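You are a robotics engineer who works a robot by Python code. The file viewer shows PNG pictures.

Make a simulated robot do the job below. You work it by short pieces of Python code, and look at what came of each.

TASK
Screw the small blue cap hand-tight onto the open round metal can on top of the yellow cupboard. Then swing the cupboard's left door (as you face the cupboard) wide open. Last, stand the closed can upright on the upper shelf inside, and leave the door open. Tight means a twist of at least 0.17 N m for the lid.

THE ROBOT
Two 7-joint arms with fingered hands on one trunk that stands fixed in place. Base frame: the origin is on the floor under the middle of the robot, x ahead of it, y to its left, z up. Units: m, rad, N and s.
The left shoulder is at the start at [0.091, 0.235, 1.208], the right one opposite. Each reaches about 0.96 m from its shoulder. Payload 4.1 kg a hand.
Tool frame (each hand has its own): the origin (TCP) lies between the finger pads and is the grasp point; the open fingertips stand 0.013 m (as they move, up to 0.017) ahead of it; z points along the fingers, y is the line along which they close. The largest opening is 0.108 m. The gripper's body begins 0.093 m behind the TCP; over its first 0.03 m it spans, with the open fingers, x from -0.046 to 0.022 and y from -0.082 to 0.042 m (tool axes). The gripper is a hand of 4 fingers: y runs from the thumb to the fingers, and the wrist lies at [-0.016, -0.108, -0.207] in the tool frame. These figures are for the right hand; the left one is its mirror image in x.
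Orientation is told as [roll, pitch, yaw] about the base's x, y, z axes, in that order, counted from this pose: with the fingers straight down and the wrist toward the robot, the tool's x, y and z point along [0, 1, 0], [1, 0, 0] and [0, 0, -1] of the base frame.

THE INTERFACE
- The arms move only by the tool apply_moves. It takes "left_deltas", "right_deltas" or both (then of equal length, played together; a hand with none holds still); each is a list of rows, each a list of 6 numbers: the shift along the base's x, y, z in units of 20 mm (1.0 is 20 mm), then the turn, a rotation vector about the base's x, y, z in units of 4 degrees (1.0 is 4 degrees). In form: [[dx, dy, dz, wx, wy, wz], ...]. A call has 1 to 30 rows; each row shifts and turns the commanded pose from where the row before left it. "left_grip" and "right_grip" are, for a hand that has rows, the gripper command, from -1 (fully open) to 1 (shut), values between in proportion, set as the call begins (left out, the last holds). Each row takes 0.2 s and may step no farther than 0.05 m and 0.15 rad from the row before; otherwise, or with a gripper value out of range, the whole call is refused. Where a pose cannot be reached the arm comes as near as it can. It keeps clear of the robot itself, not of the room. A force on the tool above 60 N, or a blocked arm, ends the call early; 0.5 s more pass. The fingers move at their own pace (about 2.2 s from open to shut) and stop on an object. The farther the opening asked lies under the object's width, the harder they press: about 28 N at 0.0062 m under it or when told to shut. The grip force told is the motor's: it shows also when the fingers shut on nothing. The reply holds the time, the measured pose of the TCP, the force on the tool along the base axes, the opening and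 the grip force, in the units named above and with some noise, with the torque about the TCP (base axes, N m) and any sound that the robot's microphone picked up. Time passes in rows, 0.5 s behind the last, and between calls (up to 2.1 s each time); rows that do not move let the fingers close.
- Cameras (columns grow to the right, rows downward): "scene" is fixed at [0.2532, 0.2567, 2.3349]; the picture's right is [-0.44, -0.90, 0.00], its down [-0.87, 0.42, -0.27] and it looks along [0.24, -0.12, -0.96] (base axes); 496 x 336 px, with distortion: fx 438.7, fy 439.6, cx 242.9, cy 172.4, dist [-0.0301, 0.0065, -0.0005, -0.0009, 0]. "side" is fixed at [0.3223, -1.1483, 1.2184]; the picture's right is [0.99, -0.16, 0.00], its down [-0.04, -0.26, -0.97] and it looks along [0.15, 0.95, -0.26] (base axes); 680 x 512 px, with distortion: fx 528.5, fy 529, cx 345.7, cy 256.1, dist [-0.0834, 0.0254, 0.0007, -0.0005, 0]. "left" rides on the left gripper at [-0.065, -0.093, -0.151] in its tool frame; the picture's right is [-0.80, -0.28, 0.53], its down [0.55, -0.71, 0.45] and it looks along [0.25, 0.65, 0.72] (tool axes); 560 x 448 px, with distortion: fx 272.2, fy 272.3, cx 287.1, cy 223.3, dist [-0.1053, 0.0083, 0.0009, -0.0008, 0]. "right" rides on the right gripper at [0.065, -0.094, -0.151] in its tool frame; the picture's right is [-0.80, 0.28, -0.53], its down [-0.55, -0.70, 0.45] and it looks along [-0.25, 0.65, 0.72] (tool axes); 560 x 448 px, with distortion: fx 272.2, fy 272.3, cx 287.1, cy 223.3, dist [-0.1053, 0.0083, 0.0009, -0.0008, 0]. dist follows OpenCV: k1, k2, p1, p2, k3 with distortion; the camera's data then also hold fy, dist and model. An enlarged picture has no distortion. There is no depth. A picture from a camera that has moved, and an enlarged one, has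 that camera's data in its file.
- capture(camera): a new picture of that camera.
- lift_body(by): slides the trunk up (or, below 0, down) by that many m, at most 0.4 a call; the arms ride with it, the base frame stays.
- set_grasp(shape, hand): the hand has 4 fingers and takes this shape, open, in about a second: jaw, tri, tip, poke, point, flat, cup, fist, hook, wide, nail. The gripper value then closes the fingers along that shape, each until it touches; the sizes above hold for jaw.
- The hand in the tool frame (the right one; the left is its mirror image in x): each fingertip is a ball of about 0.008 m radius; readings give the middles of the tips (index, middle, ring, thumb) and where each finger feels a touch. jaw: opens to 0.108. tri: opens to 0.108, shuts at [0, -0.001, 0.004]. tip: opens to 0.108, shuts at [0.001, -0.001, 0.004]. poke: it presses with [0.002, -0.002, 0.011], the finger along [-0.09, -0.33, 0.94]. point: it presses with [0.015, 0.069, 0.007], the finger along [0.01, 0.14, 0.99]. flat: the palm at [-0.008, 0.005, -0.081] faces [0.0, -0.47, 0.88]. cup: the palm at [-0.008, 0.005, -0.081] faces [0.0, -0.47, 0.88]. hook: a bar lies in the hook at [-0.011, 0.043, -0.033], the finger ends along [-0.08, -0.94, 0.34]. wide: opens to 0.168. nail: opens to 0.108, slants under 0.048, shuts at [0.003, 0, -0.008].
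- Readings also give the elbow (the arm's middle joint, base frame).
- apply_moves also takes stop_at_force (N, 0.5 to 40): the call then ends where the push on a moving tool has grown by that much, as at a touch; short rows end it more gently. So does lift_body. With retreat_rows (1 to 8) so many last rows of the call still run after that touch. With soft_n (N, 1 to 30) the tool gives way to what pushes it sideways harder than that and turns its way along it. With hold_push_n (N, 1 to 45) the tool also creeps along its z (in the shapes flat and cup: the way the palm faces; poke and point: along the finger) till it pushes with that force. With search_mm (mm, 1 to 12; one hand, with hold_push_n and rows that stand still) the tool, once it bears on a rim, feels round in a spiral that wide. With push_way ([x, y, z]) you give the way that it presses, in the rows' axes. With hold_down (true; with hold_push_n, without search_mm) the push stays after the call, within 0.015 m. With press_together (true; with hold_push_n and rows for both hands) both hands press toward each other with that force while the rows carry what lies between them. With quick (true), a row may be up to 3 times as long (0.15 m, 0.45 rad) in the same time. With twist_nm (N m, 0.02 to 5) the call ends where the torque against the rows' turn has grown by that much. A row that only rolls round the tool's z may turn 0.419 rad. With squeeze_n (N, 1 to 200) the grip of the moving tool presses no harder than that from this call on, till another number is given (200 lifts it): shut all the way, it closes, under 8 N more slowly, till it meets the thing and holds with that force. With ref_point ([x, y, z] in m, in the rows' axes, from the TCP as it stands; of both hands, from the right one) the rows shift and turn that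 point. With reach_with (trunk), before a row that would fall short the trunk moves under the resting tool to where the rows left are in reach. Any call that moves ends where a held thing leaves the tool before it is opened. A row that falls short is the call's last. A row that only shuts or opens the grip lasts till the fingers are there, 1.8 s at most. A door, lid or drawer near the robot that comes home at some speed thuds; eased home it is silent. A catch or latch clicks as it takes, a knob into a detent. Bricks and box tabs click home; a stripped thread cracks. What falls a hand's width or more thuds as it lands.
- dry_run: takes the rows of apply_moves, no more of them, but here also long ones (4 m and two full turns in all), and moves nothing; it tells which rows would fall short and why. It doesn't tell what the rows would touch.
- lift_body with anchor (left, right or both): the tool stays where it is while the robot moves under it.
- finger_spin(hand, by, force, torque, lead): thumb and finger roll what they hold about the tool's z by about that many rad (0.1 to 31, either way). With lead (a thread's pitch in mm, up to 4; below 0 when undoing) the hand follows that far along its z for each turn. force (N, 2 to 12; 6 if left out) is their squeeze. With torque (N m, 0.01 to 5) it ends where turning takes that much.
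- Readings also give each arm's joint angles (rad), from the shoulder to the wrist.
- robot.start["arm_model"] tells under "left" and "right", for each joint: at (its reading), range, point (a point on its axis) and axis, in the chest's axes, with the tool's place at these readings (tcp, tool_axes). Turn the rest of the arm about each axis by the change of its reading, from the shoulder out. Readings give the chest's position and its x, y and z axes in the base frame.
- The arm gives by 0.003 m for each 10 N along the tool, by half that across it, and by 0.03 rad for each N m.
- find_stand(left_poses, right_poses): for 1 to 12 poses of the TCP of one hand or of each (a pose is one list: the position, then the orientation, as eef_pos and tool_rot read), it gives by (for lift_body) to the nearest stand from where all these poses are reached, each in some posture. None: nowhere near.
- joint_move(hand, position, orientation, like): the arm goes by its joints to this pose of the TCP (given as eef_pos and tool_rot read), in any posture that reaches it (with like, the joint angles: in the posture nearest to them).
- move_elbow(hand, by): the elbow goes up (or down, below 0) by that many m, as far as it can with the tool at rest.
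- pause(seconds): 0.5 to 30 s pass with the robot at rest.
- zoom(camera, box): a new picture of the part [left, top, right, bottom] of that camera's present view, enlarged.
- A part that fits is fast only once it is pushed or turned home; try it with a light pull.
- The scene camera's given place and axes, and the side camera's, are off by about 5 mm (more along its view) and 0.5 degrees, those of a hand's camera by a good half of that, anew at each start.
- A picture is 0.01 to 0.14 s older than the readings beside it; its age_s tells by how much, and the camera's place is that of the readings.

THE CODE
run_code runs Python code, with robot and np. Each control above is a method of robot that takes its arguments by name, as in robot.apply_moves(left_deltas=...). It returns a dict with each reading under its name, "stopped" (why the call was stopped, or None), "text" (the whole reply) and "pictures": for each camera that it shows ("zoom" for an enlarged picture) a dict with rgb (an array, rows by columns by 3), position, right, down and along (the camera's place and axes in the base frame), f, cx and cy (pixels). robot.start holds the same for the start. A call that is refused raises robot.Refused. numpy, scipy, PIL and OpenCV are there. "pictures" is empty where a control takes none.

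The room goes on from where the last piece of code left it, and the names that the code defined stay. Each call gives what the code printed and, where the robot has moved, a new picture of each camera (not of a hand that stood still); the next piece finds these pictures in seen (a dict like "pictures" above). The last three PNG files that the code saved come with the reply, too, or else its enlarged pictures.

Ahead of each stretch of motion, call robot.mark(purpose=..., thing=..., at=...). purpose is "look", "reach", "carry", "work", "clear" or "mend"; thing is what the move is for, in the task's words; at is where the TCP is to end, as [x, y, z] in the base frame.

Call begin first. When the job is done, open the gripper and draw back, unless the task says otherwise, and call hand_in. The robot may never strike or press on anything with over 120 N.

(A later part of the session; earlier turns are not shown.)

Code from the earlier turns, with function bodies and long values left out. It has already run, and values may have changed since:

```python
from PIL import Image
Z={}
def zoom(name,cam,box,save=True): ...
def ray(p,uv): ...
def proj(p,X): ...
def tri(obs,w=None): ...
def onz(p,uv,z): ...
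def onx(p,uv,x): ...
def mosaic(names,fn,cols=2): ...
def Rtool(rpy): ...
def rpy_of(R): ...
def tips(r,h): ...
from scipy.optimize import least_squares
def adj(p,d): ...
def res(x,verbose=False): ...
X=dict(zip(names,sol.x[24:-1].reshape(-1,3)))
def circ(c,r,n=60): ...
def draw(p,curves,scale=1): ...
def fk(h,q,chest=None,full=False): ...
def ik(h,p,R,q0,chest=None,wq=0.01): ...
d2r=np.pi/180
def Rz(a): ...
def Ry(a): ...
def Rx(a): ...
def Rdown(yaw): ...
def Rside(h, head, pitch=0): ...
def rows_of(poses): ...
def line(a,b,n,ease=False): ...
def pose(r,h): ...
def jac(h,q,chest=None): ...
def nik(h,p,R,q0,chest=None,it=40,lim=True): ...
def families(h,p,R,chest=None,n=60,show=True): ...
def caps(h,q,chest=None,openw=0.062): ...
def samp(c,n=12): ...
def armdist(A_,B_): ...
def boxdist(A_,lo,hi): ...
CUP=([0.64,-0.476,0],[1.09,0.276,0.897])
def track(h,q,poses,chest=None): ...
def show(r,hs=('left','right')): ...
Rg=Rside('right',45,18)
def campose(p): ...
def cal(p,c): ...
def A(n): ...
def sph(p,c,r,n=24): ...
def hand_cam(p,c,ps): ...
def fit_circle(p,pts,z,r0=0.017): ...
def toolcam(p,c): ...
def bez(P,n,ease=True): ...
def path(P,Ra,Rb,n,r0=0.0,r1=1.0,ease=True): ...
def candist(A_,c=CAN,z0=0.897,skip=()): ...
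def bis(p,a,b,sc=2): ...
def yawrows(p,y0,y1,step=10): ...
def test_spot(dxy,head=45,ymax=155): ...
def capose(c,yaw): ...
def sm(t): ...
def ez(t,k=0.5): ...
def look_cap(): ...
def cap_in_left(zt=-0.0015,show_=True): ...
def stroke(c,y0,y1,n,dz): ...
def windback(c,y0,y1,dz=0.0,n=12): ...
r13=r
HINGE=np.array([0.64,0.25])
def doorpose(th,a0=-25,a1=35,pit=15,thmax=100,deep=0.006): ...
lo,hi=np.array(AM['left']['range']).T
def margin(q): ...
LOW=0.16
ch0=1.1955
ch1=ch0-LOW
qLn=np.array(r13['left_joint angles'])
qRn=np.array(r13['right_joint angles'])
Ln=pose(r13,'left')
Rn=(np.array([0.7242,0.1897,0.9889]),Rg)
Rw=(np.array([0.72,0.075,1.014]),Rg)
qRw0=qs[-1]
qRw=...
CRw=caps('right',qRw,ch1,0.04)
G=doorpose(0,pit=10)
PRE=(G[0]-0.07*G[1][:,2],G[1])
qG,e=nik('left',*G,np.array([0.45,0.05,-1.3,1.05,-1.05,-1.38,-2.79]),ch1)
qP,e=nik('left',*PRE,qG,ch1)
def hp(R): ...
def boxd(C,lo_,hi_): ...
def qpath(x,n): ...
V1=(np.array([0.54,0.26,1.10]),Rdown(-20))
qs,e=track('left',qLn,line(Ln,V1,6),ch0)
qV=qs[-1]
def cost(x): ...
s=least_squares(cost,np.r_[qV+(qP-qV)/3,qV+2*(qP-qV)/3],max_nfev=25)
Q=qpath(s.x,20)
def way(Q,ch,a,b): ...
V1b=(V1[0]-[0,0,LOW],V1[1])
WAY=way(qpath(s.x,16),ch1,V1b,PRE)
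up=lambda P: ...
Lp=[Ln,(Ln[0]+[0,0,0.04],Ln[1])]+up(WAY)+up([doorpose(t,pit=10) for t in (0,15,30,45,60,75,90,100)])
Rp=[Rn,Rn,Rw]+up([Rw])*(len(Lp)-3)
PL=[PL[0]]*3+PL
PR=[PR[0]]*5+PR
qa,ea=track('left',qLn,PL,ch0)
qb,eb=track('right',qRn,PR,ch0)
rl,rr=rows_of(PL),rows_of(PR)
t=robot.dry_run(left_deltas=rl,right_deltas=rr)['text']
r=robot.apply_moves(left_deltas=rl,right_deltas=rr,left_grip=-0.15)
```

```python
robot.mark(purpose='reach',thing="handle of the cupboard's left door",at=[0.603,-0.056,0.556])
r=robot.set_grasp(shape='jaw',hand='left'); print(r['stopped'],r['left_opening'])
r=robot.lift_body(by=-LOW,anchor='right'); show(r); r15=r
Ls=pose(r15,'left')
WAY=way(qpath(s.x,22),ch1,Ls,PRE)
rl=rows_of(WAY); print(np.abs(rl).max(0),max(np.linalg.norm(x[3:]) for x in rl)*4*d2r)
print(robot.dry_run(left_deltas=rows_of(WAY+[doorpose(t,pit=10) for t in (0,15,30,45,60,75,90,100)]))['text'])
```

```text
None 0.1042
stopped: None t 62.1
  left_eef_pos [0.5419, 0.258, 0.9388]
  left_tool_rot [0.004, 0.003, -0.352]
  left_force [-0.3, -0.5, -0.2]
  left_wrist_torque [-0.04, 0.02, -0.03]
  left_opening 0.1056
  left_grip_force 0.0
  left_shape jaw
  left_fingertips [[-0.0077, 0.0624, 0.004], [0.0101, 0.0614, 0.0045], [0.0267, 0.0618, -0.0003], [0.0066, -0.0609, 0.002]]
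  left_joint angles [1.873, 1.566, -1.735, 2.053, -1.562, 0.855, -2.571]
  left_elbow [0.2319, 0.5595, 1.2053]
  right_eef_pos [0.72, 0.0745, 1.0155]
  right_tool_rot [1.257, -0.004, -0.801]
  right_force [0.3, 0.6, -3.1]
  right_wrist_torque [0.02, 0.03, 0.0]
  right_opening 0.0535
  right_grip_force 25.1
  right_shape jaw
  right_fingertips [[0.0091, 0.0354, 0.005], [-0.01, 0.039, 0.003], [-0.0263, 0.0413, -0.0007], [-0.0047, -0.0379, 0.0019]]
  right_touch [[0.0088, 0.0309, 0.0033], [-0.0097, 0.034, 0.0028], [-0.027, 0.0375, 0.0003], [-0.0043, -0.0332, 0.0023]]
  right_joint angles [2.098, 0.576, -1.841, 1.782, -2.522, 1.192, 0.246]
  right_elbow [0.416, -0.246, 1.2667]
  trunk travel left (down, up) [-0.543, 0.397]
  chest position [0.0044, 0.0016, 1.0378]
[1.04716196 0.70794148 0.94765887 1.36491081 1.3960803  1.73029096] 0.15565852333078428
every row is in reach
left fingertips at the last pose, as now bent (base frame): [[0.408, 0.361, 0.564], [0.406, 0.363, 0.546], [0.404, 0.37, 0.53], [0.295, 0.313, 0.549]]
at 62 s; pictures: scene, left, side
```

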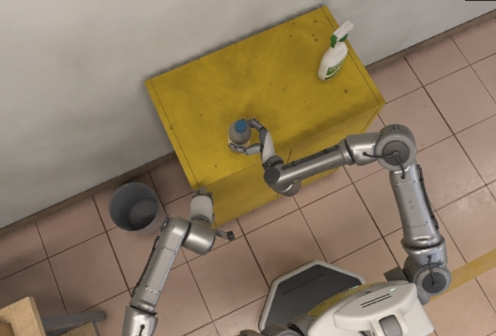

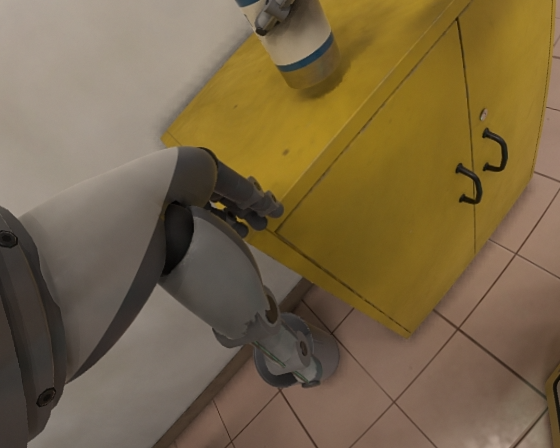

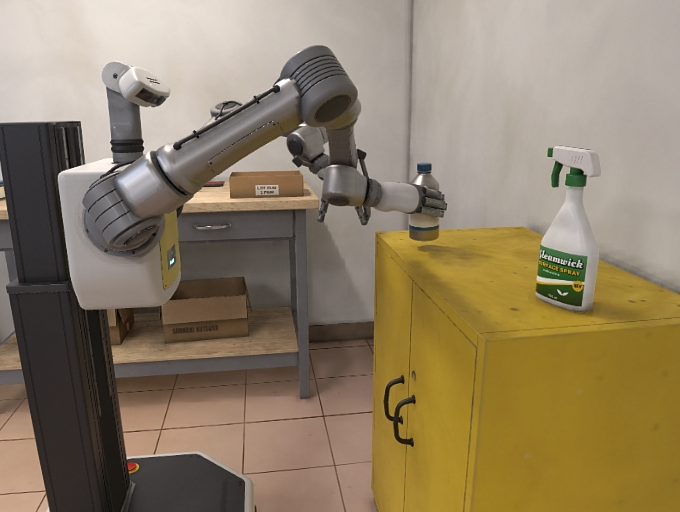

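```python
WAY=way(qpath(s.x,24),ch1,Ls,PRE)
rl=rows_of(WAY); mx=max(np.linalg.norm(x[3:]) for x in rl)*4*d2r; print(mx); assert mx<0.15
t=robot.dry_run(left_deltas=rl+rows_of([PRE]+[doorpose(t,pit=10) for t in (0,25,50,75,100)]))['text']; print(t); assert 'every row' in t
r=robot.apply_moves(left_deltas=rl,left_grip=0.05); show(r,('left',)); r16=r
print(PRE[0],rpy_of(PRE[1]))
zoom('s1','side',[320,345,450,460],False)
zoom('l1','left',[220,170,420,370],False)
p=hand_cam(Z['l1'],'left',pose(r16,'left'))
barpts=np.array([[0.598,-0.054,z] for z in np.linspace(0.52,0.59,8)]+[X['Lht'],X['Lhb'],X['Rht'],X['Rhb']])
Image.fromarray(draw(p,[barpts],2)).save('l1.png'); Image.fromarray(draw(A('s1'),[barpts,tips(r16,'left')],2)).save('s1.png')
```

```text
0.1430768352027146
every row is in reach
left fingertips at the last pose, as now bent (base frame): [[0.408, 0.361, 0.564], [0.406, 0.362, 0.546], [0.404, 0.37, 0.53], [0.295, 0.312, 0.548]]
stopped: None t 67.4
  left_eef_pos [0.5378, -0.0297, 0.568]
  left_tool_rot [-1.396, -0.001, 1.139]
  left_force [-0.3, 0.5, -0.1]
  left_wrist_torque [-0.03, 0.04, -0.02]
  left_opening 0.0511
  left_grip_force 0.0
  left_shape jaw
  left_fingertips [[-0.0082, 0.033, 0.0039], [0.0095, 0.0331, 0.0046], [0.0269, 0.034, 0.0], [0.003, -0.0333, 0.0032]]
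  left_joint angles [0.297, 0.155, -1.316, 1.283, -1.134, -1.452, -2.899]
  left_elbow [0.1917, 0.2603, 0.673]
  left joints allow a turn about the tool's z of [0.873, -4.538]
  trunk travel left (down, up) [-0.543, 0.397]
  chest position [0.0034, -0.0004, 1.0357]
[ 0.54096012 -0.02740187  0.56815537] [-1.39626340e+00  2.22044605e-16  1.13446401e+00]
s1 {'position': array([ 0.3223, -1.1483,  1.2184]), 'right': array([ 0.9872, -0.1593,  0.    ]), 'down': array([-0.0416, -0.2578, -0.9653]), 'along': array([ 0.1537,  0.953 , -0.2612]), 'f': 2304.4, 'cx': 165.7, 'cy': -388.3, 'age_s': 0.04, 'rgb': (513, 680, 3)}
l1 {'position': array([ 0.3763, -0.0549,  0.6582]), 'right': array([ 0.4807, -0.5353,  0.6945]), 'down': array([ 0.0191, -0.7854, -0.6186]), 'along': array([ 0.8766,  0.3107, -0.3673]), 'f': 575.0, 'cx': 203.9, 'cy': 116.3, 'age_s': 0.047, 'rgb': (445, 560, 3)}
at 67 s; pictures: scene, left, side, l1.png, s1.png
```

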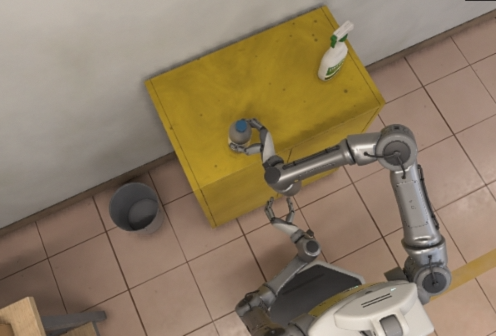

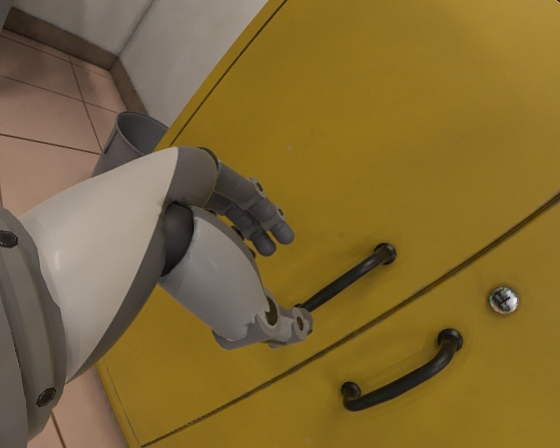

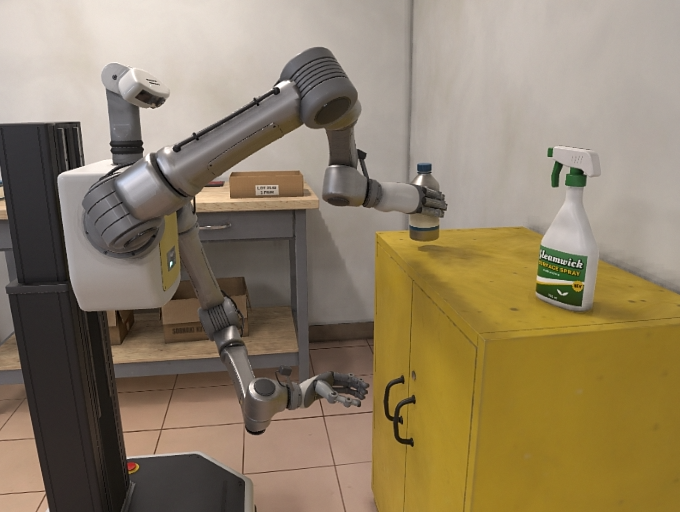

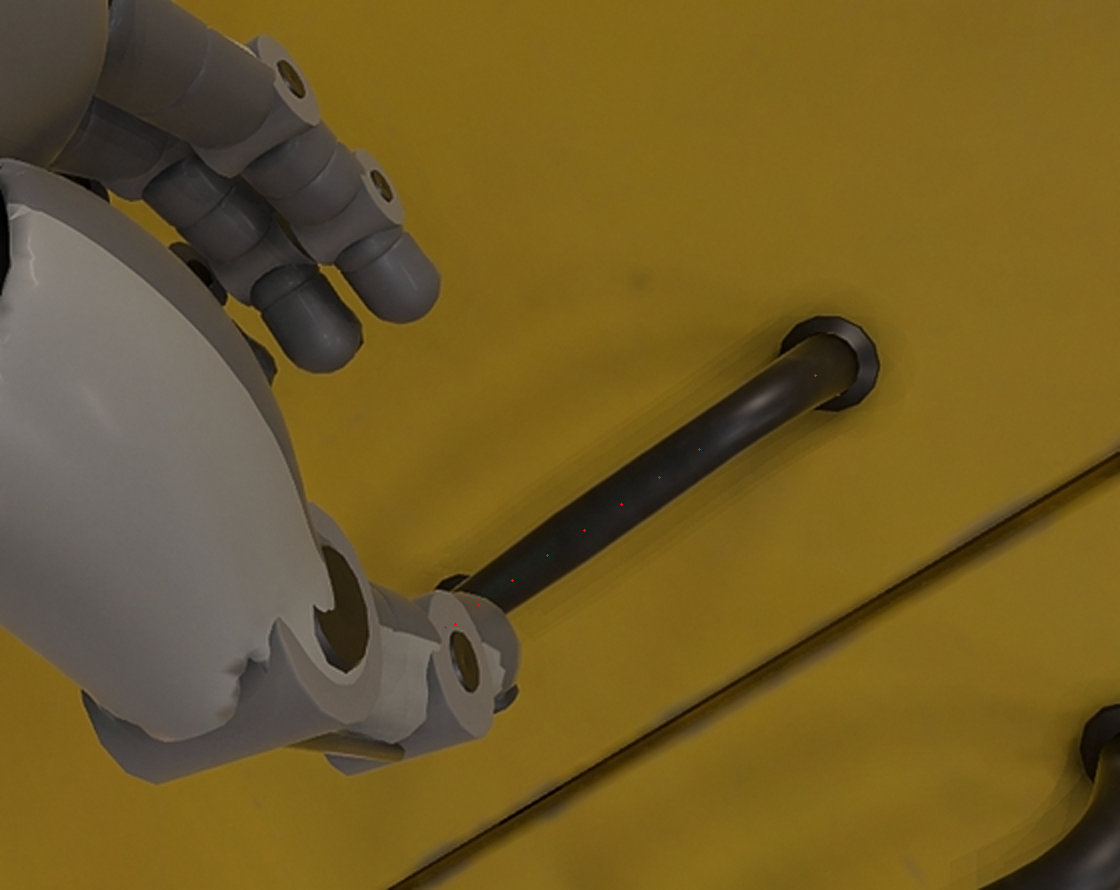

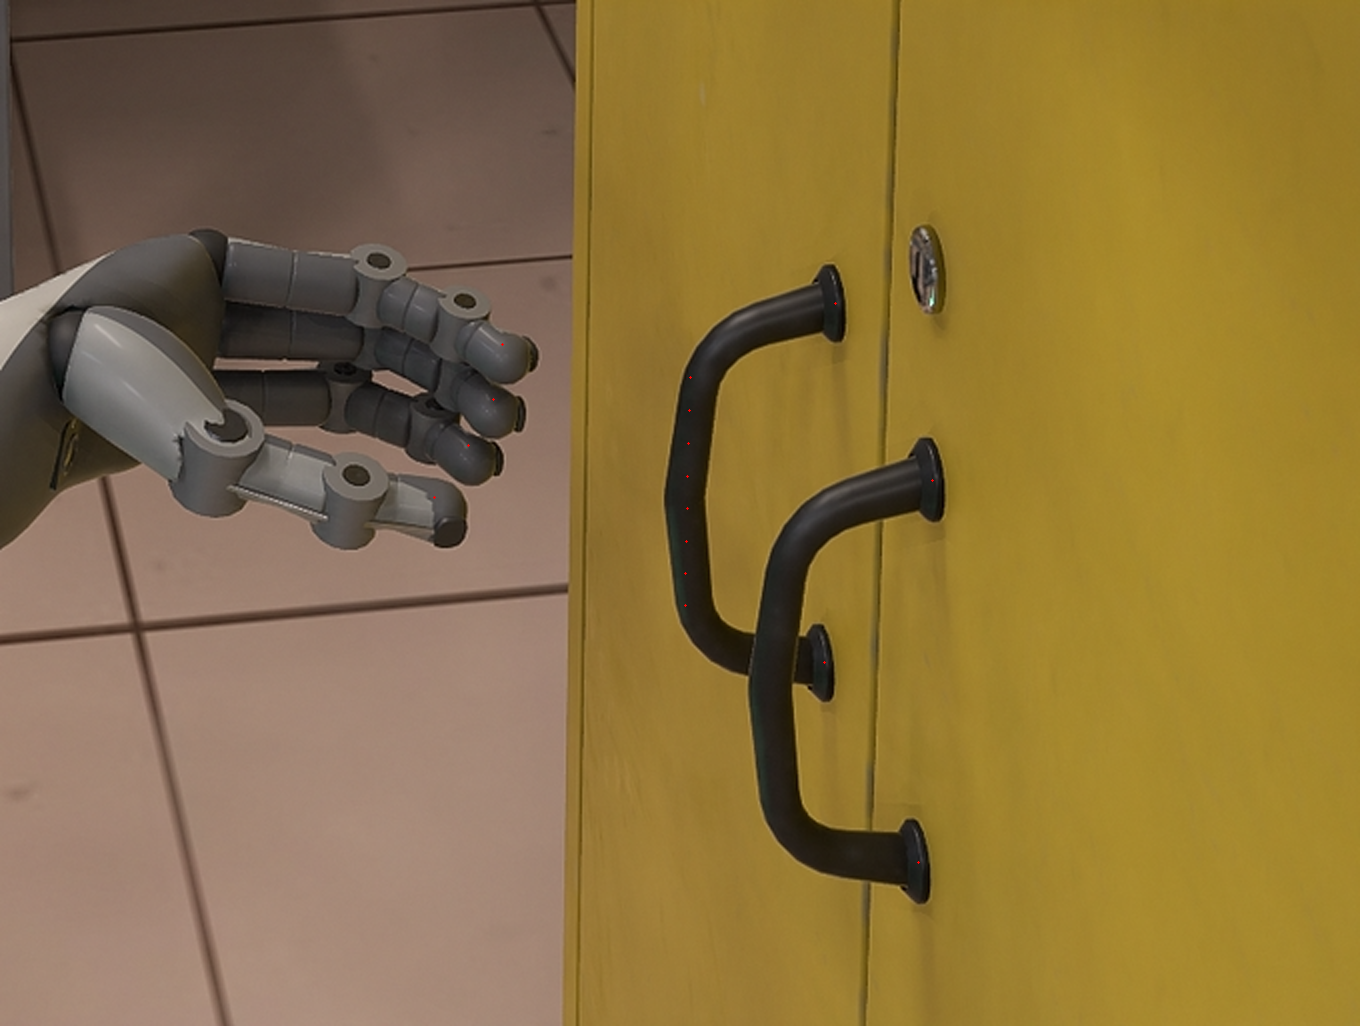

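```python
ZH=0.565
G=doorpose(0,pit=10); cur=(pose(r16,'left')[0],G[1])
r=robot.apply_moves(left_deltas=rows_of(line(cur,G,5,True))); print(r['stopped'],r['left_eef_pos'],r['left_force'],r.get('left_touch'))
assert r['stopped'] is None and np.linalg.norm(r['left_force'])<4
r=robot.apply_moves(left_deltas=[[0]*6],left_grip=1.0,squeeze_n=25); show(r,('left',)); r17=r
zoom('s1','side',[340,355,440,445])
zoom('l1','left',[220,190,380,350])
```

```text
None [0.6069, -0.0528, 0.565] [-0.3, 0.1, 0.4] None
stopped: None t 72.6
  left_eef_pos [0.6063, -0.0558, 0.565]
  left_tool_rot [-1.398, -0.004, 1.135]
  left_force [1.5, -3.5, 0.0]
  left_mean force [0.46, -0.66, 0.08]
  left_wrist_torque [0.05, -0.04, 0.06]
  left_opening 0.0002
  left_grip_force 25.3
  left_shape jaw
  left_fingertips [[-0.0081, 0.0022, 0.004], [0.0106, 0.0024, 0.0016], [0.0271, 0.0091, 0.0], [-0.0009, -0.009, 0.0017]]
  left_touch [[-0.0082, 0.0019, -0.0067], [0.0121, 0.0001, -0.0041], [0.0278, 0.0049, -0.0019], [-0.0015, -0.0073, -0.0075]]
  left_joint angles [0.417, 0.056, -1.269, 1.065, -1.073, -1.361, -2.845]
  left_elbow [0.2352, 0.2195, 0.6871]
  left joints allow a turn about the tool's z of [1.047, -4.014]
  trunk travel left (down, up) [-0.543, 0.397]
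  chest position [0.0053, -0.0007, 1.0354]
s1 {'position': array([ 0.3223, -1.1483,  1.2184]), 'right': array([ 0.9872, -0.1593,  0.    ]), 'down': array([-0.0416, -0.2578, -0.9653]), 'along': array([ 0.1537,  0.953 , -0.2612]), 'f': 2946.8, 'cx': 89.3, 'cy': -552.2, 'age_s': 0.038, 'rgb': (513, 680, 3)}
l1 {'position': array([ 0.4428, -0.0822,  0.6548]), 'right': array([ 0.481 , -0.5373,  0.6928]), 'down': array([ 0.0182, -0.7839, -0.6206]), 'along': array([ 0.8766,  0.311 , -0.3673]), 'f': 734.0, 'cx': 242.8, 'cy': 91.1, 'age_s': 0.046, 'rgb': (445, 560, 3)}
at 73 s; pictures: scene, left, side, s1.png, l1.png
```

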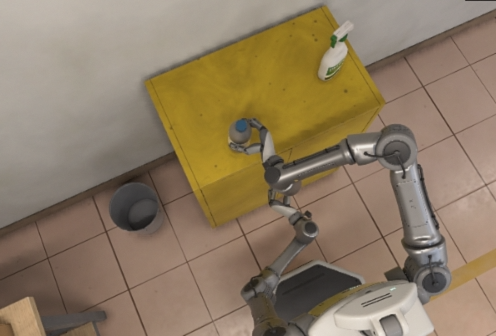

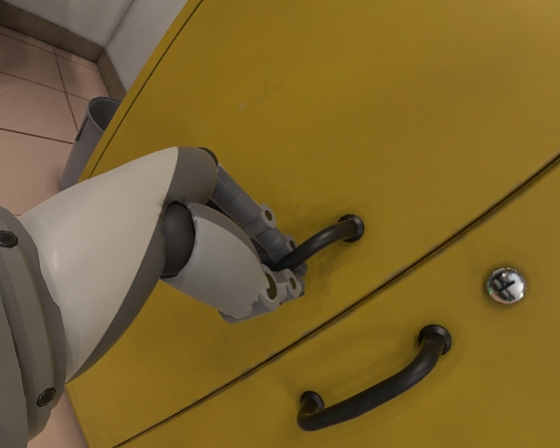

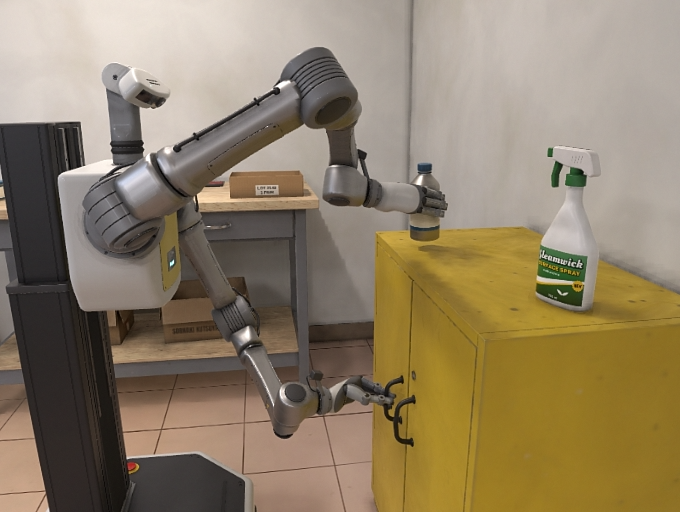

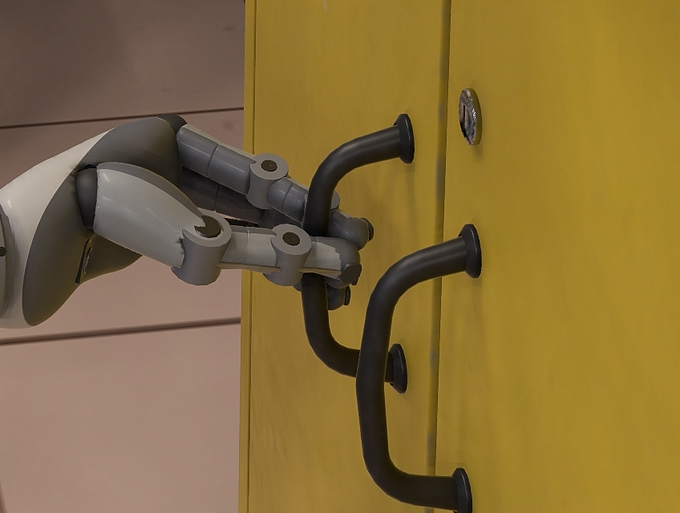

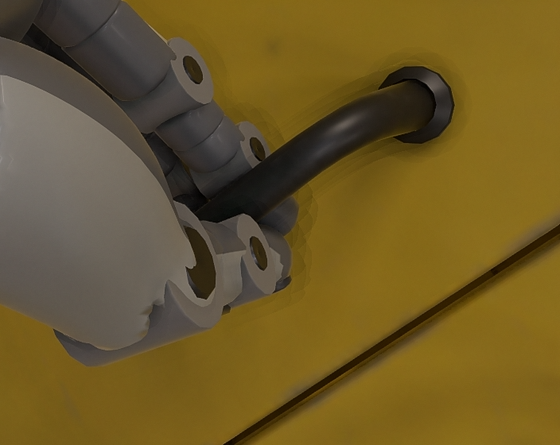

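```python
DP=lambda t: doorpose(t,pit=10,deep=0.009)
robot.mark(purpose='work',thing="swing the cupboard's left door open",at=[float(v) for v in DP(98)[0]])
P=[DP(t) for t in (0,1.5,3.5,6,8)]
r=robot.apply_moves(left_deltas=rows_of(P),stop_at_force=28,soft_n=8); print(r['text']); r18=r
print(DP(8)[0],rpy_of(DP(8)[1]))
```

```text
time_s: 74.8
left_eef_pos: [0.5638, -0.0475, 0.5648]
left_tool_rot: [-1.4, -0.005, 1.086]
left_force: [0.7, -4.5, 0.0]
left_wrist_torque: [0.02, -0.02, 0.0]
left_opening: 0.0002
left_grip_force: 24.4
left_shape: jaw
left_fingertips: [[-0.0081, 0.0022, 0.004], [0.0107, 0.0004, 0.0018], [0.0271, 0.0091, 0.0], [-0.0009, -0.009, 0.0017]]
left_touch: [[-0.0082, 0.0017, -0.007], [0.0093, -0.0003, -0.0032], [0.0284, 0.0038, -0.0016], [-0.0005, -0.0073, -0.0067]]
left_joint angles: [0.349, 0.131, -1.312, 1.208, -1.119, -1.379, -2.871]
left_elbow: [0.2125, 0.2527, 0.6779]
right_eef_pos: [0.7185, 0.0736, 1.0152]
right_tool_rot: [1.257, -0.004, -0.801]
right_force: [0.3, -0.2, -3.8]
right_wrist_torque: [0.02, 0.01, 0.04]
right_opening: 0.0537
right_grip_force: 24.8
right_shape: jaw
right_fingertips: [[0.0091, 0.0354, 0.005], [-0.009, 0.0386, 0.0049], [-0.0264, 0.0409, 0.0003], [-0.0047, -0.0379, 0.0019]]
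right_touch: [[0.0074, 0.0304, 0.0029], [-0.0104, 0.0339, 0.0022], [-0.0258, 0.0365, 0.0005], [-0.0039, -0.0333, 0.002]]
right_joint angles: [2.096, 0.578, -1.834, 1.778, -2.519, 1.19, 0.236]
right_elbow: [0.4207, -0.2486, 1.2626]
left joints allow a turn about the tool's z of: [1.047, -4.363]
trunk travel left (down, up): [-0.543, 0.397]
chest position: [0.0051, -0.0007, 1.0354]
chest axes: [[1.0, 0.0, -0.0044], [0.0, 1.0, 0.0004], [0.0044, -0.0004, 1.0]]
[ 0.56403185 -0.04944918  0.565     ] [-1.3962634   0.          1.07861348]
at 75 s; pictures: scene, left, side
```

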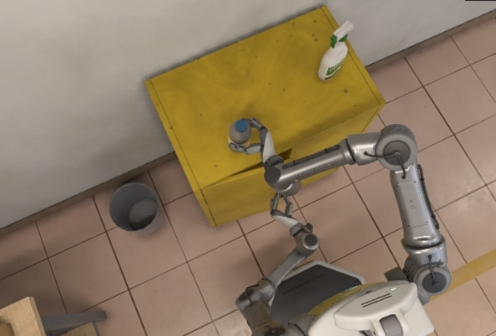

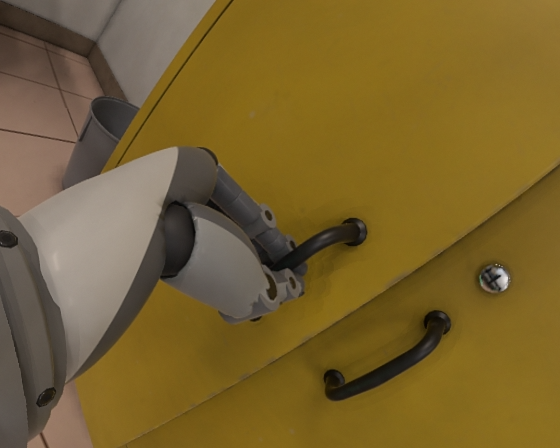

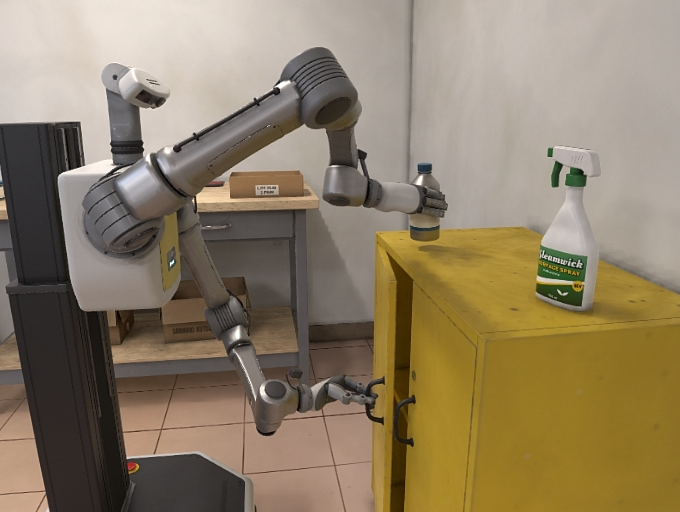

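```python
ch1=1.0354
def doordist(C,th,skip=('thumb','f1','f3')):
    Rm=Rz(th); C2={}
    for k,a in C.items():
        if k in skip: continue
        f=lambda p: Rm@(p-np.r_[HINGE,0])
        C2[k]=(f(a[0]),f(a[1]),a[2])
    return boxdist(C2,[0,-0.352,0.05],[0.025,0,0.872])
ths=np.arange(8,106,8); qs,e=track('left',np.array(r18['left_joint angles']),[DP(t) for t in ths],ch1)
print([(int(t),doordist(caps('left',q,ch1,0.01),t)) for t,q in zip(ths,qs)],e)
ths=[8+(75-8)*ez(i/16,0.4) for i in range(17)]
rl=rows_of([DP(t) for t in ths])
t=robot.dry_run(left_deltas=rl+rows_of([DP(t) for t in (75,85,95,105)]))['text']; print(t); assert 'every row' in t
r=robot.apply_moves(left_deltas=rl,soft_n=6); print(r['text']); r19=r
print(DP(75)[0],rpy_of(DP(75)[1]))
```

```text
[(8, (np.float64(0.099), 'palm')), (16, (np.float64(0.102), 'palm')), (24, (np.float64(0.104), 'palm')), (32, (np.float64(0.105), 'palm')), (40, (np.float64(0.105), 'palm')), (48, (np.float64(0.105), 'palm')), (56, (np.float64(0.104), 'palm')), (64, (np.float64(0.103), 'palm')), (72, (np.float64(0.1), 'palm')), (80, (np.float64(0.097), 'palm')), (88, (np.float64(0.094), 'palm')), (96, (np.float64(0.09), 'palm')), (104, (np.float64(0.085), 'palm'))] 3.307086015167001e-05
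every row is in reach
left fingertips at the last pose, as now bent (base frame): [[0.364, 0.361, 0.572], [0.361, 0.365, 0.555], [0.367, 0.373, 0.539], [0.353, 0.359, 0.566]]
time_s: 78.5
left_eef_pos: [0.3411, 0.2095, 0.5633]
left_tool_rot: [-1.404, 0.0, 0.611]
left_force: [6.1, 1.1, -0.4]
left_wrist_torque: [-0.04, -0.04, -0.07]
left_opening: 0.0002
left_grip_force: 25.2
left_shape: jaw
left_fingertips: [[-0.0093, 0.0036, 0.0043], [0.0116, 0.0005, 0.0011], [0.0269, 0.0078, 0.0], [-0.0022, -0.0036, 0.0011]]
left_touch: [[-0.0086, 0.0061, -0.0128], -, [0.0284, 0.0043, -0.0041], [-0.0025, -0.0033, -0.0069]]
left_joint angles: [0.143, 1.037, -1.583, 1.726, -1.611, -1.21, -2.354]
left_elbow: [0.1168, 0.5525, 0.8166]
right_eef_pos: [0.7194, 0.0753, 1.0156]
right_tool_rot: [1.257, -0.004, -0.801]
right_force: [0.9, 0.6, -4.4]
right_wrist_torque: [0.01, 0.0, -0.05]
right_opening: 0.0534
right_grip_force: 25.5
right_shape: jaw
right_fingertips: [[0.0091, 0.0354, 0.005], [-0.009, 0.0386, 0.0049], [-0.0264, 0.0409, 0.0003], [-0.0047, -0.0379, 0.0019]]
right_touch: [[0.0079, 0.031, 0.0029], [-0.0099, 0.0343, 0.0034], [-0.027, 0.036, 0.0006], [-0.0038, -0.0335, 0.0023]]
right_joint angles: [2.096, 0.579, -1.834, 1.778, -2.52, 1.189, 0.237]
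right_elbow: [0.4191, -0.2483, 1.2613]
left joints allow a turn about the tool's z of: [1.745, -6.283]
trunk travel left (down, up): [-0.543, 0.397]
chest position: [0.0051, 0.0021, 1.0365]
chest axes: [[1.0, -0.0001, -0.0039], [0.0001, 1.0, -0.0018], [0.0039, 0.0018, 1.0]]
[0.34065034 0.20451553 0.565     ] [-1.3962634   0.          0.61086524]
at 78 s; pictures: scene, left, side
```

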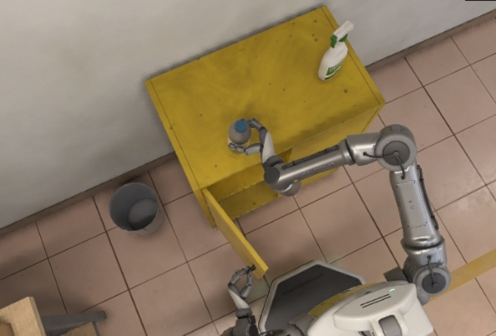

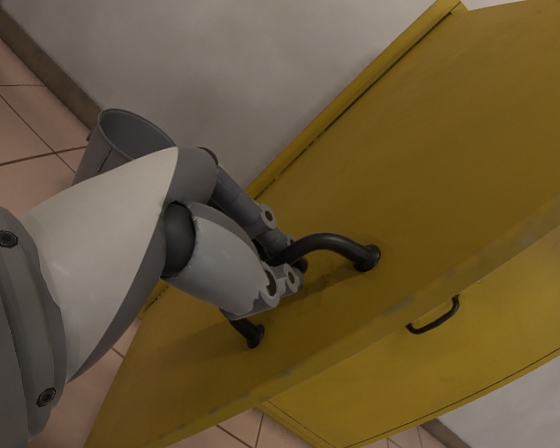

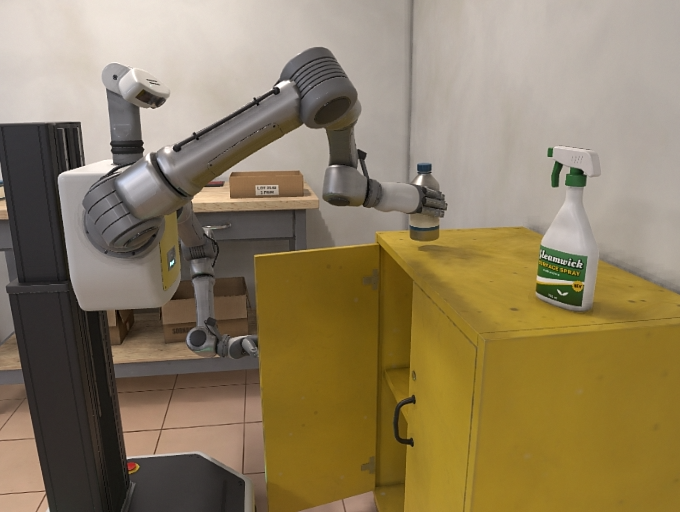

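```python
rl=rows_of([DP(t) for t in np.linspace(75,99,7)])
r=robot.apply_moves(left_deltas=rl,soft_n=6,stop_at_force=12); show(r,('left',)); r20=r
print(DP(99)[0],rpy_of(DP(99)[1]))
zoom('s1','side',[330,240,470,500]); zoom('c1','scene',[170,130,330,300])
```

```text
stopped: None t 84.1
  left_eef_pos [0.3536, 0.3341, 0.564]
  left_tool_rot [-1.399, -0.002, 0.414]
  left_force [5.6, -2.5, -0.6]
  left_wrist_torque [-0.12, 0.07, -0.1]
  left_opening 0.0002
  left_grip_force 24.5
  left_shape jaw
  left_fingertips [[-0.0099, 0.0042, 0.0048], [0.0119, -0.0008, 0.0021], [0.0265, 0.0072, -0.0003], [-0.0025, -0.003, 0.0013]]
  left_touch [[-0.0101, 0.006, -0.0147], None, [0.0285, 0.0039, -0.0047], [-0.0031, -0.0014, -0.0069]]
  left_joint angles [0.272, 1.257, -1.635, 1.515, -1.904, -1.168, -1.841]
  left_elbow [0.1387, 0.5925, 0.8985]
  left joints allow a turn about the tool's z of [1.92, -4.189]
  trunk travel left (down, up) [-0.543, 0.397]
  chest position [0.0053, 0.0026, 1.0365]
[0.35017341 0.33090897 0.565     ] [-1.3962634   0.          0.44331363]
s1 {'position': array([ 0.3223, -1.1483,  1.2184]), 'right': array([ 0.9872, -0.1593,  0.    ]), 'down': array([-0.0416, -0.2578, -0.9653]), 'along': array([ 0.1537,  0.953 , -0.2612]), 'f': 1023.8, 'cx': 232.3, 'cy': 31.3, 'age_s': 0.018, 'rgb': (513, 680, 3)}
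c1 {'position': array([0.2532, 0.2567, 2.3349]), 'right': array([-0.4364, -0.8997,  0.    ]), 'down': array([-0.8664,  0.4202, -0.2699]), 'along': array([ 0.2429, -0.1178, -0.9629]), 'f': 851.9, 'cx': 233.9, 'cy': 82.1, 'age_s': 0.035, 'rgb': (331, 496, 3)}
at 84 s; pictures: scene, left, side, s1.png, c1.png
```

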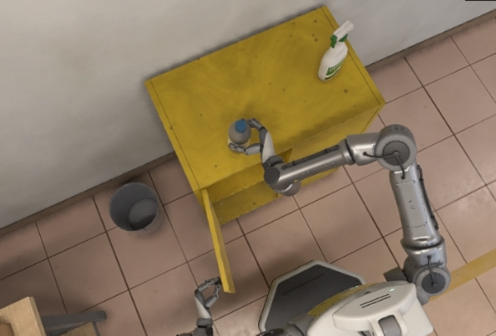

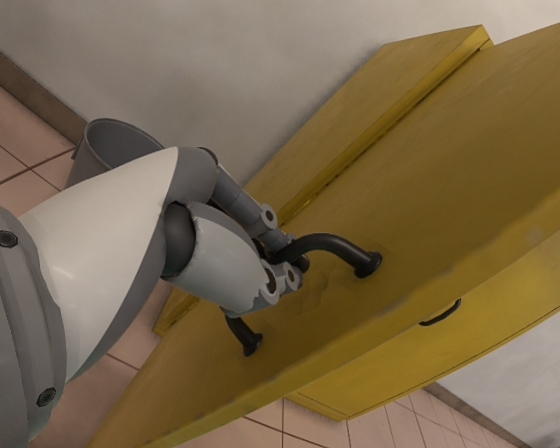

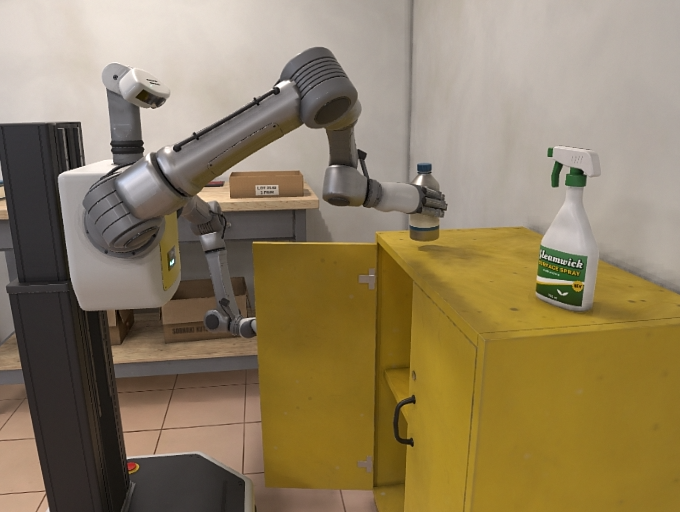

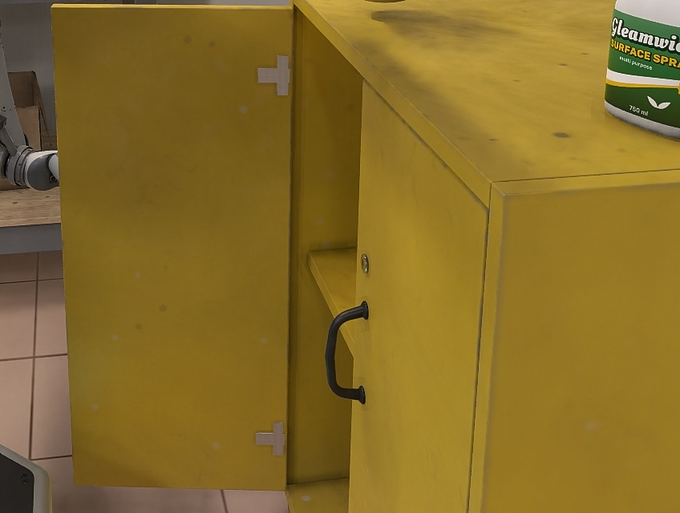

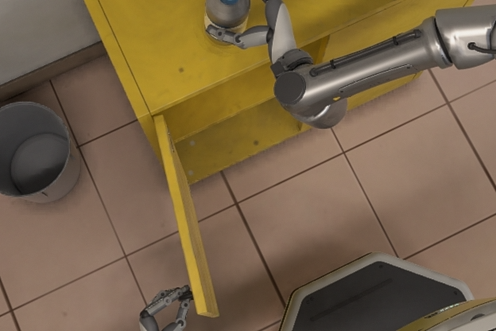

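```python
def ony(p,uv,y):
    o,d=ray(p,uv); return (o+d*(y-o[1])/d[1]).round(4)
zoom('s2','side',[365,345,435,425])
zoom('c2','scene',[205,160,305,235])
zoom('s3','side',[390,155,470,250])
print(ony(A('s1'),(308,251),0.251), ony(A('s1'),(288,484),0.251))
print('door top edge',onz(A('c1'),(198,315),0.87),onz(A('c1'),(218,314),0.87),onz(A('c1'),(154,116),0.87))
```

```text
s2 {'position': array([ 0.3223, -1.1483,  1.2184]), 'right': array([ 0.9872, -0.1593,  0.    ]), 'down': array([-0.0416, -0.2578, -0.9653]), 'along': array([ 0.1537,  0.953 , -0.2612]), 'f': 3329.8, 'cx': -5.4, 'cy': -561.0, 'age_s': 0.018, 'rgb': (513, 680, 3)}
c2 {'position': array([0.2532, 0.2567, 2.3349]), 'right': array([-0.4364, -0.8997,  0.    ]), 'down': array([-0.8664,  0.4202, -0.2699]), 'along': array([ 0.2429, -0.1178, -0.9629]), 'f': 1934.9, 'cx': 194.2, 'cy': 54.5, 'age_s': 0.035, 'rgb': (331, 496, 3)}
s3 {'position': array([ 0.3223, -1.1483,  1.2184]), 'right': array([ 0.9872, -0.1593,  0.    ]), 'down': array([-0.0416, -0.2578, -0.9653]), 'along': array([ 0.1537,  0.953 , -0.2612]), 'f': 2832.8, 'cx': -114.9, 'cy': 545.9, 'age_s': 0.018, 'rgb': (513, 680, 3)}
[0.6674 0.251  0.4781] [0.6413 0.251  0.0571]
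door top edge [0.2954 0.3189 0.87  ] [0.2827 0.2882 0.87  ] [0.6373 0.2479 0.87  ]
at 84 s; pictures: s2.png, c2.png, s3.png
```

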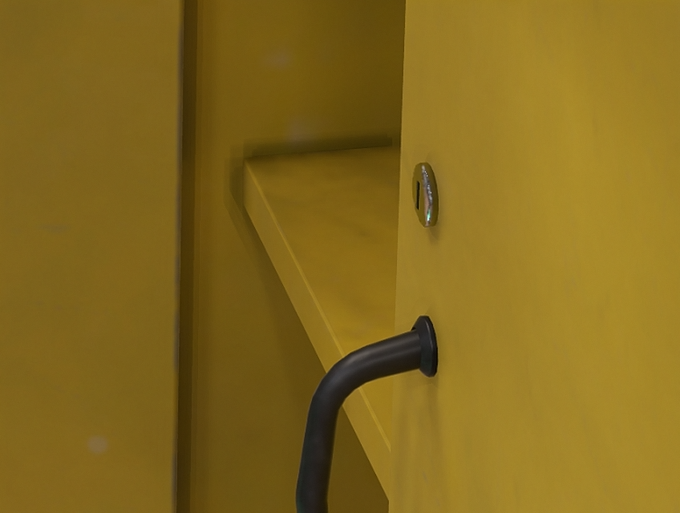

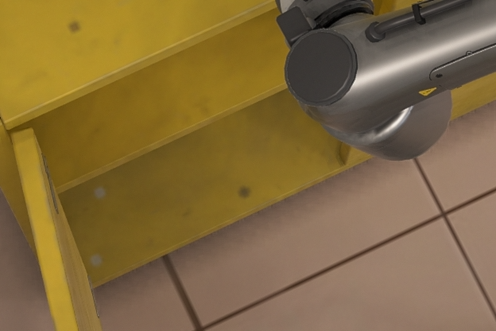

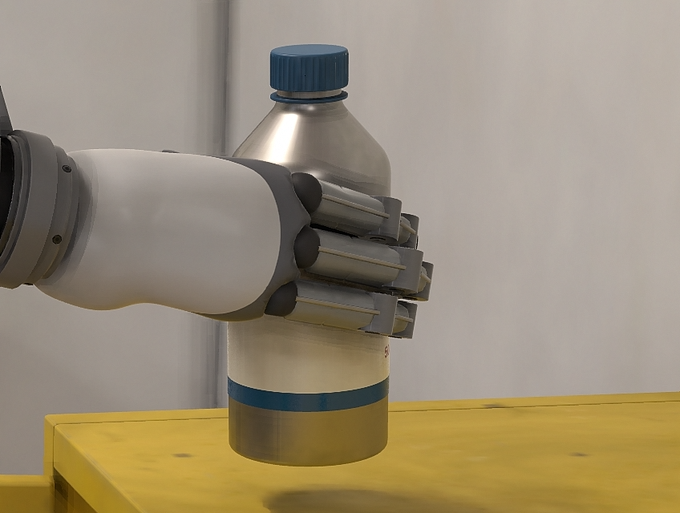

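```python
from scipy.interpolate import CubicSpline
def spline(W_,n,k=0.6):
    W_=np.array(W_,float); u=np.r_[0,np.cumsum(np.linalg.norm(np.diff(W_,axis=0),axis=1))]
    C=CubicSpline(u,W_,bc_type='natural')(np.linspace(0,u[-1],500)); L=np.r_[0,np.cumsum(np.linalg.norm(np.diff(C,axis=0),axis=1))]
    s_=np.array([ez(i/n,k) for i in range(n+1)])
    return np.array([np.interp(s_*L[-1],L,C[:,j]) for j in range(3)]).T,s_
Rc=pose(r20,'right'); Lc=pose(r20,'left'); print(Rc[0])
# the can's axis in the hand
pr=hand_cam(robot.capture(camera='right')['pictures']['right'],'right',Rc)
zoom('r1','right',[130,110,330,270],False); pr=hand_cam(Z['r1'],'right',Rc); ps=A('s3')
top=tri([(pr,bis(pr,(153,220),(286,113),1)),(ps,bis(ps,(270,53),(349,51),1))]); print('cap top',top)
zoom('r2','right',[290,290,410,400])
o,d=ray(ps,(308.5,445)); print('bottom by side',o+d*(top[0][1]-o[1])/d[1])
Cp,s_=spline([Rc[0],[0.63,0.075,1.02],[0.565,0.075,0.985],[0.55,0.075,0.88],[0.555,0.075,0.77],[0.595,0.075,0.665]],19)
PR=[(c,Rc[1]) for c in Cp]
PL=[Lc]*3+line(Lc,(Lc[0]-0.11*Lc[1][:,2],Lc[1]),6,True); PL+=[PL[-1]]*(len(PR)-len(PL))
qa,ea=track('left',np.array(r20['left_joint angles']),PL,1.0365); qb,eb=track('right',np.array(r20['right_joint angles']),PR,1.0365)
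for i in range(0,len(PR),1):
    a,b=caps('left',qa[i],1.0365,0.03),caps('right',qb[i],1.0365,0.04)
    c=PR[i][0]; cc={'can':(c+[-0.005,-0.005,-0.092],c+[-0.005,-0.005,0.092],0.0)}
    P_=samp(cc['can']); gap=np.hypot(np.maximum(0,0.64-P_[:,0]-0.036),np.maximum(0,P_[:,2]-0.897)).min()
    print(i,c.round(3),'can gap',gap.round(3),armdist(a,b)[0],doordist(b,99,())[0],boxdist(b,*CUP)[0],qb[i].round(2))
print(ea,eb)
fin=[PR[-1],(np.array([0.70,0.075,0.60]),Rc[1]),(np.array([0.775,0.08,0.57]),Rc[1]),(np.array([0.72,0.03,0.59]),Rc[1]),(np.array([0.55,0.0,0.63]),Rc[1])]
print(robot.dry_run(left_deltas=rows_of(PL+[PL[-1]]*4),right_deltas=rows_of(PR+fin[1:]))['text'])
```

```text
[0.7195 0.0752 1.0155]
r1 {'position': array([0.5667, 0.0556, 1.123 ]), 'right': array([-0.3399, -0.7306, -0.5922]), 'down': array([-0.306 ,  0.6814, -0.665 ]), 'along': array([ 0.8893, -0.0448, -0.4551]), 'f': 718.8, 'cx': 441.8, 'cy': 317.5, 'age_s': 0.039, 'rgb': (445, 560, 3)}
cap top (array([0.7085, 0.0636, 1.1053]), [1.2, 1.2])
r2 {'position': array([0.5667, 0.0556, 1.123 ]), 'right': array([-0.3399, -0.7306, -0.5922]), 'down': array([-0.306 ,  0.6814, -0.665 ]), 'along': array([ 0.8893, -0.0448, -0.4551]), 'f': 985.6, 'cx': 34.6, 'cy': -242.9, 'age_s': 0.039, 'rgb': (445, 560, 3)}
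bottom by side [0.71505498 0.0636     0.9261987 ]
0 [0.72  0.075 1.016] can gap 0.027 0.35 0.179 0.074 [ 2.09  0.57 -1.84  1.76 -2.52  1.18  0.23]
1 [0.707 0.075 1.018] can gap 0.029 0.35 0.178 0.076 [ 2.1   0.58 -1.83  1.8  -2.51  1.21  0.24]
2 [0.69  0.075 1.02 ] can gap 0.031 0.347 0.176 0.079 [ 2.12  0.58 -1.82  1.85 -2.5   1.25  0.26]
3 [0.669 0.075 1.022] can gap 0.033 0.329 0.176 0.081 [ 2.14  0.58 -1.81  1.91 -2.49  1.3   0.29]
4 [0.644 0.075 1.022] can gap 0.033 0.307 0.177 0.08 [ 2.16  0.58 -1.8   1.98 -2.47  1.36  0.32]
5 [0.617 0.075 1.017] can gap 0.028 0.283 0.176 0.076 [ 2.17  0.57 -1.79  2.05 -2.46  1.43  0.37]
6 [0.59  0.075 1.006] can gap 0.026 0.255 0.171 0.069 [ 2.17  0.54 -1.77  2.12 -2.45  1.51  0.42]
7 [0.566 0.075 0.986] can gap 0.043 0.228 0.16 0.064 [ 2.15  0.49 -1.77  2.18 -2.46  1.59  0.49]
8 [0.552 0.075 0.956] can gap 0.057 0.211 0.145 0.056 [ 2.11  0.42 -1.79  2.2  -2.5   1.67  0.56]
9 [0.549 0.075 0.922] can gap 0.06 0.207 0.132 0.049 [ 2.05  0.36 -1.83  2.2  -2.55  1.71  0.6 ]
10 [0.55  0.075 0.888] can gap 0.059 0.21 0.125 0.04 [ 1.99  0.31 -1.88  2.17 -2.61  1.74  0.64]
11 [0.55  0.075 0.855] can gap 0.059 0.217 0.125 0.039 [ 1.93  0.26 -1.92  2.14 -2.66  1.76  0.67]
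12 [0.55  0.075 0.822] can gap 0.059 0.228 0.125 0.039 [ 1.87  0.21 -1.97  2.1  -2.71  1.78  0.69]
13 [0.552 0.075 0.79 ] can gap 0.057 0.242 0.125 0.037 [ 1.81  0.17 -2.01  2.05 -2.76  1.79  0.71]
14 [0.557 0.075 0.761] can gap 0.052 0.259 0.124 0.032 [ 1.75  0.14 -2.05  1.99 -2.8   1.78  0.72]
15 [0.565 0.075 0.735] can gap 0.044 0.279 0.123 0.025 [ 1.7   0.12 -2.09  1.93 -2.84  1.75  0.73]
16 [0.574 0.075 0.712] can gap 0.035 0.298 0.121 0.016 [ 1.67  0.09 -2.12  1.86 -2.86  1.72  0.75]
17 [0.582 0.075 0.692] can gap 0.027 0.316 0.12 0.007 [ 1.65  0.06 -2.17  1.8  -2.86  1.68  0.78]
18 [0.589 0.075 0.677] can gap 0.02 0.331 0.119 -0.0 [ 1.64  0.03 -2.21  1.74 -2.86  1.65  0.81]
19 [0.595 0.075 0.665] can gap 0.014 0.33 0.118 -0.006 [ 1.62  0.01 -2.24  1.7  -2.86  1.63  0.83]
3.462422403925516e-05 9.272404582760158e-05
every row is in reach
left fingertips at the last pose, as now bent (base frame): [[0.316, 0.429, 0.593], [0.308, 0.433, 0.573], [0.314, 0.441, 0.557], [0.307, 0.431, 0.586]]
right fingertips at the last pose, as now bent (base frame): [[0.58, -0.021, 0.637], [0.578, -0.027, 0.619], [0.573, -0.035, 0.604], [0.524, 0.028, 0.625]]
at 84 s; pictures: scene, side, r2.png
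```

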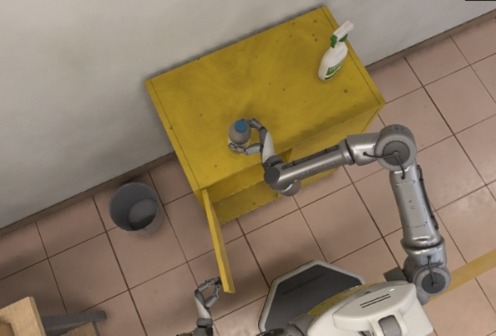

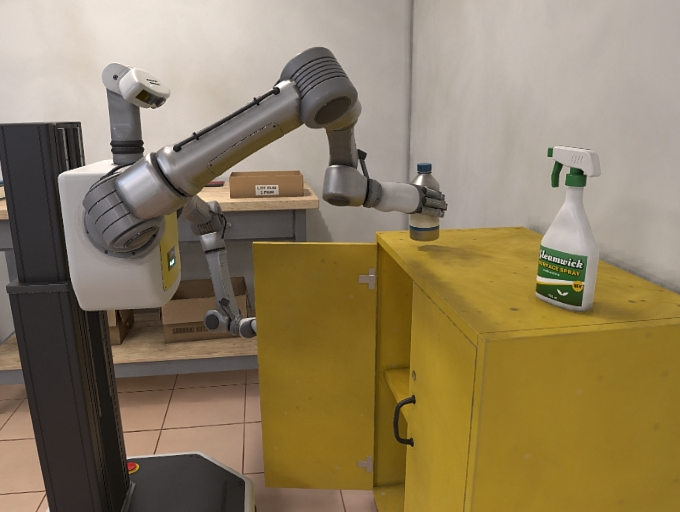

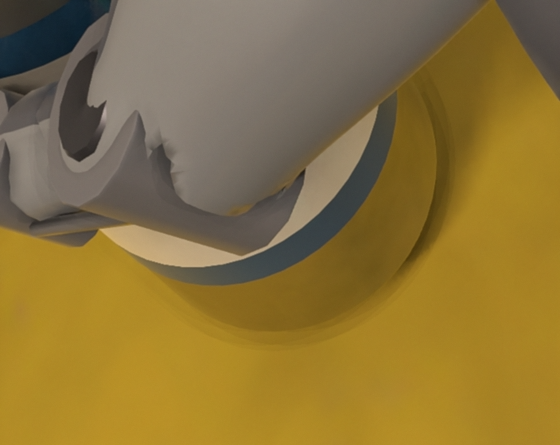

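```python
pr2=hand_cam(Z['r2'],'right',Rc)
pts=[(205,316),(270,331),(350,314),(410,256),(437,170),(430,115)]
for z in(0.922,0.925,0.928):
    P_=np.array([onz(pr2,uv,z)[:2] for uv in pts]); s2=least_squares(lambda x:np.linalg.norm(P_-x,axis=1)-0.0355,[0.715,0.07]); print(z,s2.x.round(4),np.abs(s2.fun).max().round(4),fit_circle(pr2,pts,z,0.036))
zoom('c1','scene',[215,105,275,160],False); pc=A('c1')
ax_top=np.array([0.7085,0.0636,1.1053]); ax_bot=np.array([0.715,0.070,0.9245])
cur=[circ(ax_top,0.0168,30),circ(ax_bot,0.0355,50)]
Image.fromarray(draw(pc,cur,2)).save('c1.png'); Image.fromarray(draw(ps,cur,2)).save('s1.png')
```

```text
0.922 [0.7183 0.0709] 0.0009 (array([0.7196, 0.0709, 0.0365]), np.float64(0.0007))
0.925 [0.7166 0.0707] 0.0007 (array([0.7172, 0.0707, 0.036 ]), np.float64(0.0007))
0.928 [0.715  0.0705] 0.0007 (array([0.7149, 0.0705, 0.0354]), np.float64(0.0007))
c1 {'position': array([0.2532, 0.2567, 2.3349]), 'right': array([-0.4364, -0.8997,  0.    ]), 'down': array([-0.8664,  0.4202, -0.2699]), 'along': array([ 0.2429, -0.1178, -0.9629]), 'f': 2642.8, 'cx': 235.0, 'cy': 405.2, 'age_s': 0.035, 'rgb': (331, 496, 3)}
at 84 s; pictures: c1.png, s1.png
```

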